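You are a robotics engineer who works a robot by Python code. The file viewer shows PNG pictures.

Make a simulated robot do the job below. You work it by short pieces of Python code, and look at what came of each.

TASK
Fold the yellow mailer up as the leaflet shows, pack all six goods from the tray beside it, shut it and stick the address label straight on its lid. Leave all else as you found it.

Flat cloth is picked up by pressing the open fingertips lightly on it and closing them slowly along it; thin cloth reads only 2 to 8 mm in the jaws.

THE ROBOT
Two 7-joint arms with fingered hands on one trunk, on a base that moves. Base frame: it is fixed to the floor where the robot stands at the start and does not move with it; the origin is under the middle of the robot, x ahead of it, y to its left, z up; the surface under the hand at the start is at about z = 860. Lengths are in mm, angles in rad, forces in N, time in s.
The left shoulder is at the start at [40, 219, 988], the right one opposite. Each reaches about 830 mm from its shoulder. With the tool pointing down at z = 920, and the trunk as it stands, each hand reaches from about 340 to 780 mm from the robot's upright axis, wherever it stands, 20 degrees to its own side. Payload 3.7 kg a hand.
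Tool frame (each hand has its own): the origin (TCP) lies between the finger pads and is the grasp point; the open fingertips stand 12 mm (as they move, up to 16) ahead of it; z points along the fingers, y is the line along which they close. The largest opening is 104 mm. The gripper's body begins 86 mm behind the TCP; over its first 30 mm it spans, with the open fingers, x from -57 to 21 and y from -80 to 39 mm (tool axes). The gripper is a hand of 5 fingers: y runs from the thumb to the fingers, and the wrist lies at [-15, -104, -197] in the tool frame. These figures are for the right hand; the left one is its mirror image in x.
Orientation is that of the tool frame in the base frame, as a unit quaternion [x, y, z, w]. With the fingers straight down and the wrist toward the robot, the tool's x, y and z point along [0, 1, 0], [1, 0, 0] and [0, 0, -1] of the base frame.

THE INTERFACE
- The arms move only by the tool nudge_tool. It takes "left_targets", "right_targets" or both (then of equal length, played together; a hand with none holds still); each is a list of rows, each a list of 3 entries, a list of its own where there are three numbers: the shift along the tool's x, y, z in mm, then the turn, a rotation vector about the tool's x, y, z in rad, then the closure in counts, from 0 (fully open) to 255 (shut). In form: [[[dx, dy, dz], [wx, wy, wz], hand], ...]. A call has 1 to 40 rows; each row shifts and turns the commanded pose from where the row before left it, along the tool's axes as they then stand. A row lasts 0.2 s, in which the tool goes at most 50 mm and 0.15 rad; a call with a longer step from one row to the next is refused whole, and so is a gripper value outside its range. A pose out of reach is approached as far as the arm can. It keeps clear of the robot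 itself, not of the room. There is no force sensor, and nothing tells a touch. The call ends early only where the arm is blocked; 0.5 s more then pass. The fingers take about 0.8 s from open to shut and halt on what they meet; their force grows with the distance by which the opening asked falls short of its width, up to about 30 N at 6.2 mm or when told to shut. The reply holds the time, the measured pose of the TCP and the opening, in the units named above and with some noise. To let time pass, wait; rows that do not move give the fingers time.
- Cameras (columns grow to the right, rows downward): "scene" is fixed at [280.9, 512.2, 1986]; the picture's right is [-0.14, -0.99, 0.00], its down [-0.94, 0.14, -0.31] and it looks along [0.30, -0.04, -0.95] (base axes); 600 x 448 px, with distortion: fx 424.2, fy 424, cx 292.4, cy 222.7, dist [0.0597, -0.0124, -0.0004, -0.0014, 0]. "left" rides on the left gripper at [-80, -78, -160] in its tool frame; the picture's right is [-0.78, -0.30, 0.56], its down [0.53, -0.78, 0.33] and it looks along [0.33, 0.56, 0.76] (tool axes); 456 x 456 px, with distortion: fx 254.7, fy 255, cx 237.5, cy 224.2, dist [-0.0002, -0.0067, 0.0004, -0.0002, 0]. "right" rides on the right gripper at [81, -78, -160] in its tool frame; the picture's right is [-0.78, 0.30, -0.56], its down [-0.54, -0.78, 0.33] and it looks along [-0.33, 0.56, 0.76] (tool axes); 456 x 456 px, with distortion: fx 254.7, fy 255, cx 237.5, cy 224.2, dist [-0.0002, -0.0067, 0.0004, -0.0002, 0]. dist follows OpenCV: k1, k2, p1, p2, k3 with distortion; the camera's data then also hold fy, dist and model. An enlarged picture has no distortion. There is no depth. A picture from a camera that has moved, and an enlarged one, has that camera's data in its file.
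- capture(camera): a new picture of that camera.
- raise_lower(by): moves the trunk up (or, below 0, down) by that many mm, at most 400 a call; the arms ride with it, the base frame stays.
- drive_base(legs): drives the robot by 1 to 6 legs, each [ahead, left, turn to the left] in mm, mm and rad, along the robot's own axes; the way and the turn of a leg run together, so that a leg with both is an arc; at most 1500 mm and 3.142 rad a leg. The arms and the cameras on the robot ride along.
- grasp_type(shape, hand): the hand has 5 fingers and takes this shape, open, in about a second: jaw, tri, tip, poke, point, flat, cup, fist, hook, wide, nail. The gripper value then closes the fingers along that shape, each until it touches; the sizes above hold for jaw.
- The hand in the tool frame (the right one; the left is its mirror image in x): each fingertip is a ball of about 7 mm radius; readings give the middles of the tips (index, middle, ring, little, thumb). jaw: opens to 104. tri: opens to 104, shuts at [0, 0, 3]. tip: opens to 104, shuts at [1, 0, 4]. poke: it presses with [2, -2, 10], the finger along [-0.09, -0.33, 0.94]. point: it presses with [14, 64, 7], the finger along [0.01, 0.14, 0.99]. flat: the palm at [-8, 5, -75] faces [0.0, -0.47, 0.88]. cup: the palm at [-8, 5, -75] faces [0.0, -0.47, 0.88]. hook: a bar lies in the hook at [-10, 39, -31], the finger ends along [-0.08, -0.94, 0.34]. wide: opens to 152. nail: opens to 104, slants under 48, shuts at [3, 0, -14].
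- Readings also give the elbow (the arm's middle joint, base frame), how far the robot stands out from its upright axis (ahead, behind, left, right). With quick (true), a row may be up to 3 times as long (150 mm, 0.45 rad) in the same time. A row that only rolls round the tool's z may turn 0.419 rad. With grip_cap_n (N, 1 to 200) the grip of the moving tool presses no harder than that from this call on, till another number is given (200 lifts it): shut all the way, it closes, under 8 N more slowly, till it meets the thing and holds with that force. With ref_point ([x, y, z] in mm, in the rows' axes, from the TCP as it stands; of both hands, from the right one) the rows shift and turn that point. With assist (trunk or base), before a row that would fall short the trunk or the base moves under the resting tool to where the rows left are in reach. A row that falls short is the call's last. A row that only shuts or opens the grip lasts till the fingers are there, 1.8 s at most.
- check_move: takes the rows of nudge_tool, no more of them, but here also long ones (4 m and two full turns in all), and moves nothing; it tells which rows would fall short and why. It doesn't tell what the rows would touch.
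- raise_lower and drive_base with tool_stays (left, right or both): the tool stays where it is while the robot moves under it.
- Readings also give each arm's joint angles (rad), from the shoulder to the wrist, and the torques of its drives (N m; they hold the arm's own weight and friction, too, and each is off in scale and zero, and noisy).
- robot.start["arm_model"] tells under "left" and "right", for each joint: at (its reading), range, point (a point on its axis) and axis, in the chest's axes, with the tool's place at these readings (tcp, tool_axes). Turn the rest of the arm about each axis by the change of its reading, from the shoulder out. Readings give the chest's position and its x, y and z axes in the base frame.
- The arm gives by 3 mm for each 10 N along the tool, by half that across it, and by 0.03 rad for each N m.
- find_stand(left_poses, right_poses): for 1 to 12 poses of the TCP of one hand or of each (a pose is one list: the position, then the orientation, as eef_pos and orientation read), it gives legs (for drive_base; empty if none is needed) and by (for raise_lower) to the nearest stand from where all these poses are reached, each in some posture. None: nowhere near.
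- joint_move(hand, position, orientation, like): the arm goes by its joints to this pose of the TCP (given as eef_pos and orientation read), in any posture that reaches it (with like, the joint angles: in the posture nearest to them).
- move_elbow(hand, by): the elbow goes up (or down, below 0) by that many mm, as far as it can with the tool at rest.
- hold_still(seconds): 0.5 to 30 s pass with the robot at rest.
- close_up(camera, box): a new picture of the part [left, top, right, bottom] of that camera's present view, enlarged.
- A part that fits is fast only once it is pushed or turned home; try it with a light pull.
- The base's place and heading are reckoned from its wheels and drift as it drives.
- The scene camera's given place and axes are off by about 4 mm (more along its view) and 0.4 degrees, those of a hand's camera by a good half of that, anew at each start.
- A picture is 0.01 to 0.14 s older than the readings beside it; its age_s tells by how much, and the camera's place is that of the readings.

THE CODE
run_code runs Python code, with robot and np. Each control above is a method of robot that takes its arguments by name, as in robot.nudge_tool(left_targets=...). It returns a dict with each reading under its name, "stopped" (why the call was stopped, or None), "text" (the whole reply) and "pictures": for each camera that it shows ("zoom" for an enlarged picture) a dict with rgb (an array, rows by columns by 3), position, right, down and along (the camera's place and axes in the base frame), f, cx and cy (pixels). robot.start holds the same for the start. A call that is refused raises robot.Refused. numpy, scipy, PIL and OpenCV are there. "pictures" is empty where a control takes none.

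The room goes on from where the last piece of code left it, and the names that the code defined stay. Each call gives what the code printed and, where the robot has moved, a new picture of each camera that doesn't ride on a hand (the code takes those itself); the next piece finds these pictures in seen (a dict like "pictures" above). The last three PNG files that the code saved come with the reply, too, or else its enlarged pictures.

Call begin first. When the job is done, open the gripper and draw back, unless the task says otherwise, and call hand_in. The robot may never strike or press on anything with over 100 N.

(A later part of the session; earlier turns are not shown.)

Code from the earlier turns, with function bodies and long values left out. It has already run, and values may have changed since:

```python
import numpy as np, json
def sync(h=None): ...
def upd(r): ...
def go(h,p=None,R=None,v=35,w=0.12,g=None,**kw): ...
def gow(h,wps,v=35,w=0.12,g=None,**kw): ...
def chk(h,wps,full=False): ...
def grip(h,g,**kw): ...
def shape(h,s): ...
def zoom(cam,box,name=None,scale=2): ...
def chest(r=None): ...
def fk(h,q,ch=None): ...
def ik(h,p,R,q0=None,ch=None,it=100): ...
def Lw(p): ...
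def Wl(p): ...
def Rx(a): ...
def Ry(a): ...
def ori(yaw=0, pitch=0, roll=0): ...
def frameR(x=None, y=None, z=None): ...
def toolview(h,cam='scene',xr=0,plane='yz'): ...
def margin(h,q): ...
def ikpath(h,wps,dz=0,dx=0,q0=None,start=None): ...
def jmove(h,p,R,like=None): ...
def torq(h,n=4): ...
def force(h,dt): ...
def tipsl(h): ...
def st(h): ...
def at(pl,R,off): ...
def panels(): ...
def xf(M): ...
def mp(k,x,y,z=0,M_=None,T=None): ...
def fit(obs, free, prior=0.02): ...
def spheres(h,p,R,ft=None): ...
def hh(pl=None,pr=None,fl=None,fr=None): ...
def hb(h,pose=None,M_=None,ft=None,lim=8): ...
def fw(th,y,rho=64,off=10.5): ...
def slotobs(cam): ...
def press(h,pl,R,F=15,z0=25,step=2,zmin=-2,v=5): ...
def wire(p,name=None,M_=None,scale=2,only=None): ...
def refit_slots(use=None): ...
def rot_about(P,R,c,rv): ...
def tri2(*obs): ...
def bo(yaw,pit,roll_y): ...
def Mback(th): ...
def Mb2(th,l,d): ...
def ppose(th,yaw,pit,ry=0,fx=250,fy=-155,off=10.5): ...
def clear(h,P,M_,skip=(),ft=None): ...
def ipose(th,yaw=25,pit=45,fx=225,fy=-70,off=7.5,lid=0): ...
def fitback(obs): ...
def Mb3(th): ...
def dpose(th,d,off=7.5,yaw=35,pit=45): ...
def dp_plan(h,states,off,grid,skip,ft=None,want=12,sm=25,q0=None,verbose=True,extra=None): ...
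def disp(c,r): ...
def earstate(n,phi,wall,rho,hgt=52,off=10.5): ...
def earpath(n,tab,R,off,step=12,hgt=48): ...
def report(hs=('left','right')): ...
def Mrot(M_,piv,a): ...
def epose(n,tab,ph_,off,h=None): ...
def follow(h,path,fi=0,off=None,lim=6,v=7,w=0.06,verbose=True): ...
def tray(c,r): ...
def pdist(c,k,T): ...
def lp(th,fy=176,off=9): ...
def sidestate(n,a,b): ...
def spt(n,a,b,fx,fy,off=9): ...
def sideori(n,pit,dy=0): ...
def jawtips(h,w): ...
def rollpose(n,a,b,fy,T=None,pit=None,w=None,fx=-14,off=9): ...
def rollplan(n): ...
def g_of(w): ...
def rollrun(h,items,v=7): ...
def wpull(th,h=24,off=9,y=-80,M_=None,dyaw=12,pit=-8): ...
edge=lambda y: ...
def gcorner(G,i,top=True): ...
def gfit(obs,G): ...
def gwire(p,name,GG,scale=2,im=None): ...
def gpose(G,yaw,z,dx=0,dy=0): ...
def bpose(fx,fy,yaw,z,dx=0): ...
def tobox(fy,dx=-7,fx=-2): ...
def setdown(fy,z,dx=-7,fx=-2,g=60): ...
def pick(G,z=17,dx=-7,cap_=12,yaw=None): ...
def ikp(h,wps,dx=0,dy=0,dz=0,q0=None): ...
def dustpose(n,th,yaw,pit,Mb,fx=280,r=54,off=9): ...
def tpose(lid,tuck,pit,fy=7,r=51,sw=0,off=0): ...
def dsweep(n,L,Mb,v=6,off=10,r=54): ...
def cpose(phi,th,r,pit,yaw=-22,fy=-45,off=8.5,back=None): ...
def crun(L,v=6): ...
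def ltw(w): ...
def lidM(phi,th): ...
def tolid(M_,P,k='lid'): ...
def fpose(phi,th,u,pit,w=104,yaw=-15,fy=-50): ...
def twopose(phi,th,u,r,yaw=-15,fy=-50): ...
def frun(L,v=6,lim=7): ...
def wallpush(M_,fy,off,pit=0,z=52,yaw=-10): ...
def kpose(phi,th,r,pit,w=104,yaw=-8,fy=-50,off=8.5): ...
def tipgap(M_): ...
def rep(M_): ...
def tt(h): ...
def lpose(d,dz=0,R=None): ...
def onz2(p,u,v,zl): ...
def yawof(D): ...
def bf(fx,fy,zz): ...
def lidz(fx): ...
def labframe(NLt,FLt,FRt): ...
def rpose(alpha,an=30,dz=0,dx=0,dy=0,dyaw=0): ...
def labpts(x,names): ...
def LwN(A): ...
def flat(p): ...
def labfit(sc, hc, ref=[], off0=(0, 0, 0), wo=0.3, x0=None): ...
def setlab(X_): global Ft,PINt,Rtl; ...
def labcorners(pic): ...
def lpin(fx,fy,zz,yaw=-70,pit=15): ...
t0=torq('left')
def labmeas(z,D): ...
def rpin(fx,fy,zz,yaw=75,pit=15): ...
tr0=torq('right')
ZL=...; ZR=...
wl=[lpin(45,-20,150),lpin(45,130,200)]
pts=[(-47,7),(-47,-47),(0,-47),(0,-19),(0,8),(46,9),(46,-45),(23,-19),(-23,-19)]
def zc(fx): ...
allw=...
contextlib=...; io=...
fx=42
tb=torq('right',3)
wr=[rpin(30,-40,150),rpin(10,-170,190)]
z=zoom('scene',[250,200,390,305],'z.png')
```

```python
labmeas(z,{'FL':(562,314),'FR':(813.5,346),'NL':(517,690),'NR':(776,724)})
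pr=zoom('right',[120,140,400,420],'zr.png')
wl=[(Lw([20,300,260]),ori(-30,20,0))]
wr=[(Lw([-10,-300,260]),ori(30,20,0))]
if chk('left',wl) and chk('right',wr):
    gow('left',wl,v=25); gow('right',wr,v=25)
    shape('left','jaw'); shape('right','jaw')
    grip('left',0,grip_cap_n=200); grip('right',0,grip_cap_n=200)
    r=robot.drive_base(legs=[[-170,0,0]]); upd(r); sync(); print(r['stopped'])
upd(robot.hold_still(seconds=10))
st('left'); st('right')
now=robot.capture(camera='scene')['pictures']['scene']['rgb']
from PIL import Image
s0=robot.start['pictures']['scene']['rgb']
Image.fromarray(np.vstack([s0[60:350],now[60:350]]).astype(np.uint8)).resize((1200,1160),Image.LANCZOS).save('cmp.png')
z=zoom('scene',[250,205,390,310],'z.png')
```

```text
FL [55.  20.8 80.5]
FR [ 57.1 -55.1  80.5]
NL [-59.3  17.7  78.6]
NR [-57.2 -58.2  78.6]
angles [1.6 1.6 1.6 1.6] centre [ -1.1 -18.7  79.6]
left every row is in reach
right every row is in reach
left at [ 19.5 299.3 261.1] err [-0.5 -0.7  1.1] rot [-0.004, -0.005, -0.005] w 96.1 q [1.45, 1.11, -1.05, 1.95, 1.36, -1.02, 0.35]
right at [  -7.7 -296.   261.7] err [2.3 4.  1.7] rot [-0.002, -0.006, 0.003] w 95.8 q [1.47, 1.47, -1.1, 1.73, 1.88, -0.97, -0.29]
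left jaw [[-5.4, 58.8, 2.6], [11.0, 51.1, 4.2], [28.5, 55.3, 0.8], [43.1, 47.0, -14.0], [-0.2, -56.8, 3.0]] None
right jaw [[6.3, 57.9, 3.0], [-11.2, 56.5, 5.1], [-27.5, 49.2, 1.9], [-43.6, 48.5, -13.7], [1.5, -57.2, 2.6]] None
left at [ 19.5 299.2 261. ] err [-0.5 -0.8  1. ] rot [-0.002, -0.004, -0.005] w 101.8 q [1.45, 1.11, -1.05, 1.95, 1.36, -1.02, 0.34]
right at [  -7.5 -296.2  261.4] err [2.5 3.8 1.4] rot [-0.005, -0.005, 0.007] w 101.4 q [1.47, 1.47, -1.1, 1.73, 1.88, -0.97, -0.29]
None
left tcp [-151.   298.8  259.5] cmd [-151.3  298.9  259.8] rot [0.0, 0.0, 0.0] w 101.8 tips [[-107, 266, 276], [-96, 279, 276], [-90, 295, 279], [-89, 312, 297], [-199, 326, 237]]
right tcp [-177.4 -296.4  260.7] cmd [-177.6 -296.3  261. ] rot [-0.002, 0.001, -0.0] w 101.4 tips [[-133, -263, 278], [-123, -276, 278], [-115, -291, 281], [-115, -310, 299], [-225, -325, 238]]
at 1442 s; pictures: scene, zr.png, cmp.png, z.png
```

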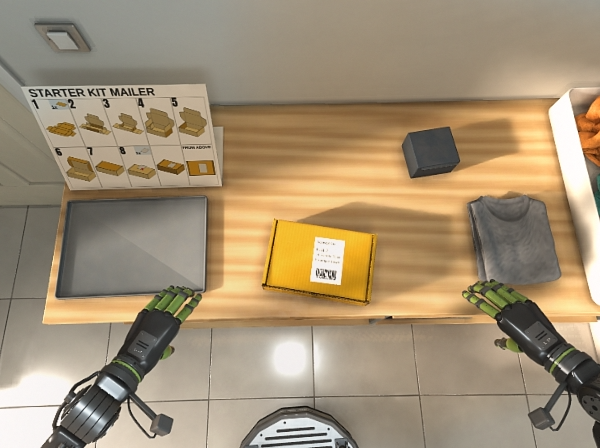

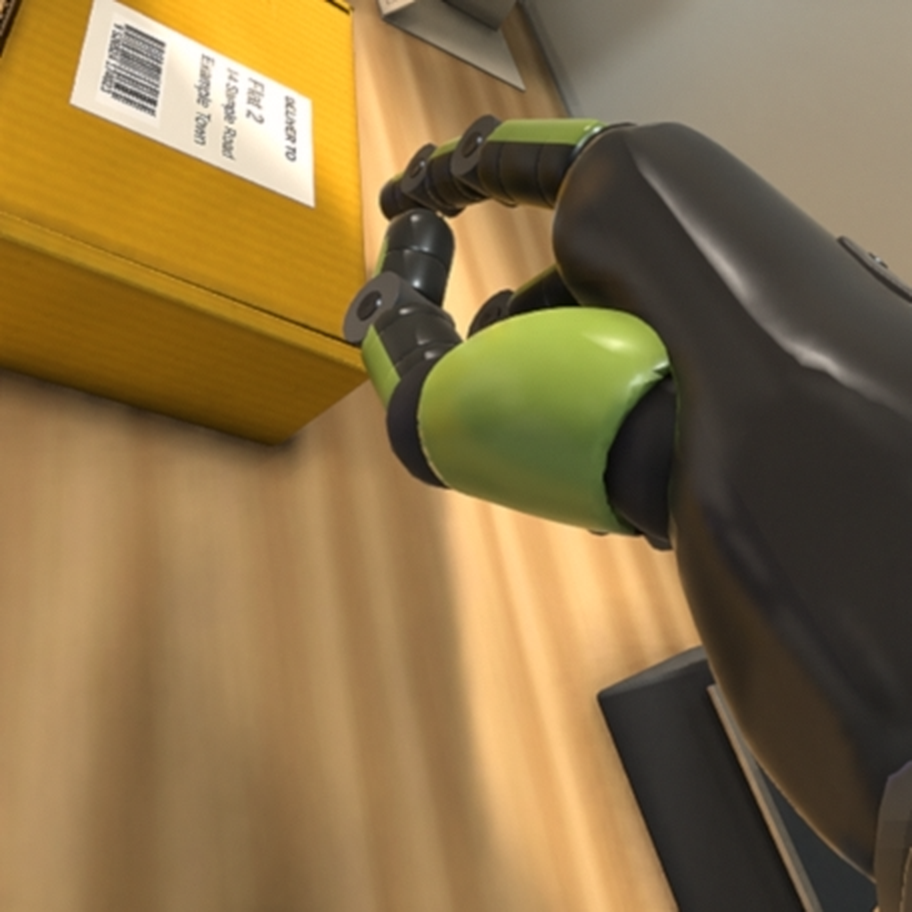

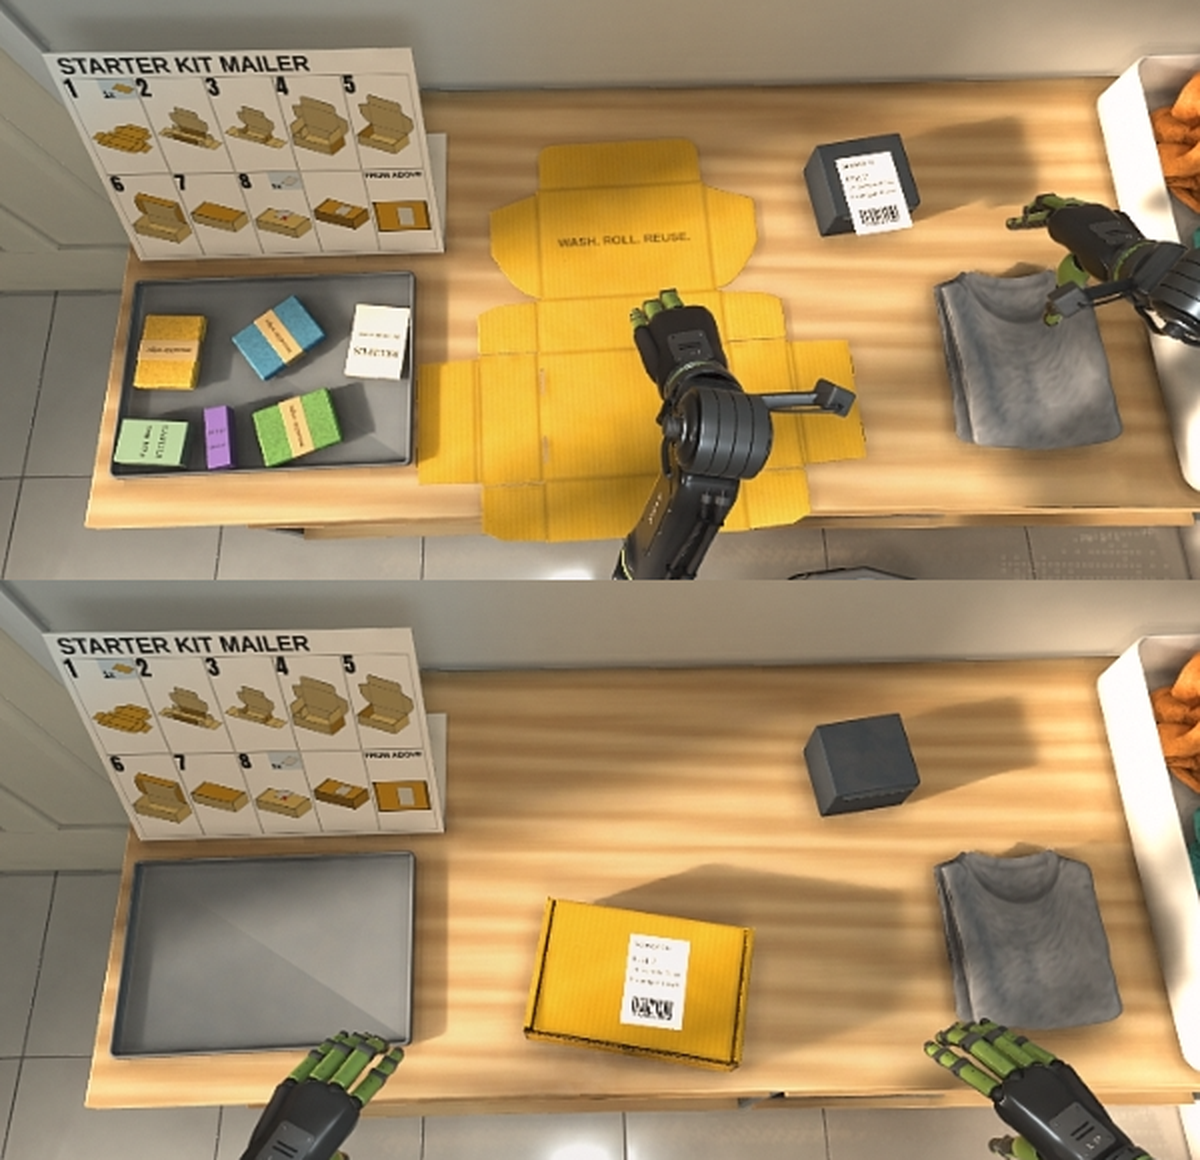

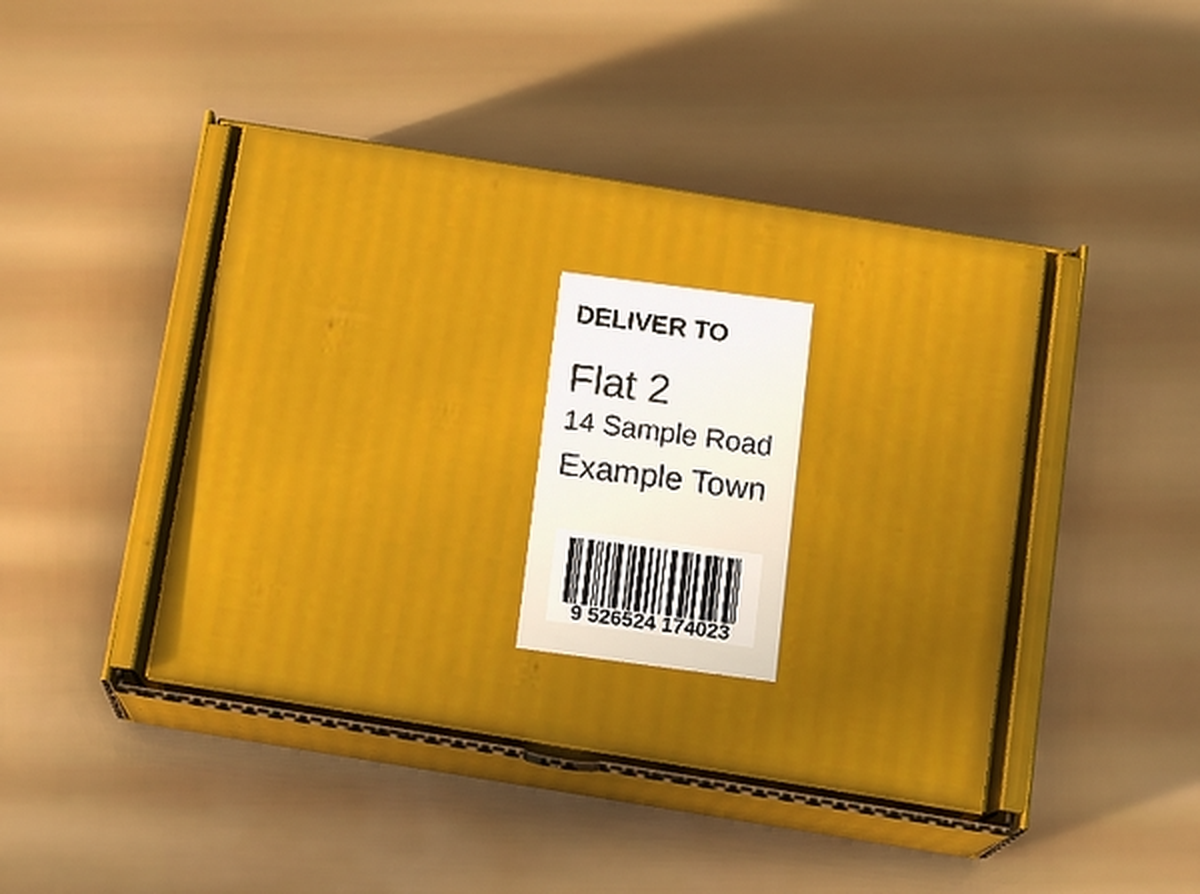

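Request:
hand_in()

```text
Handed in.
```

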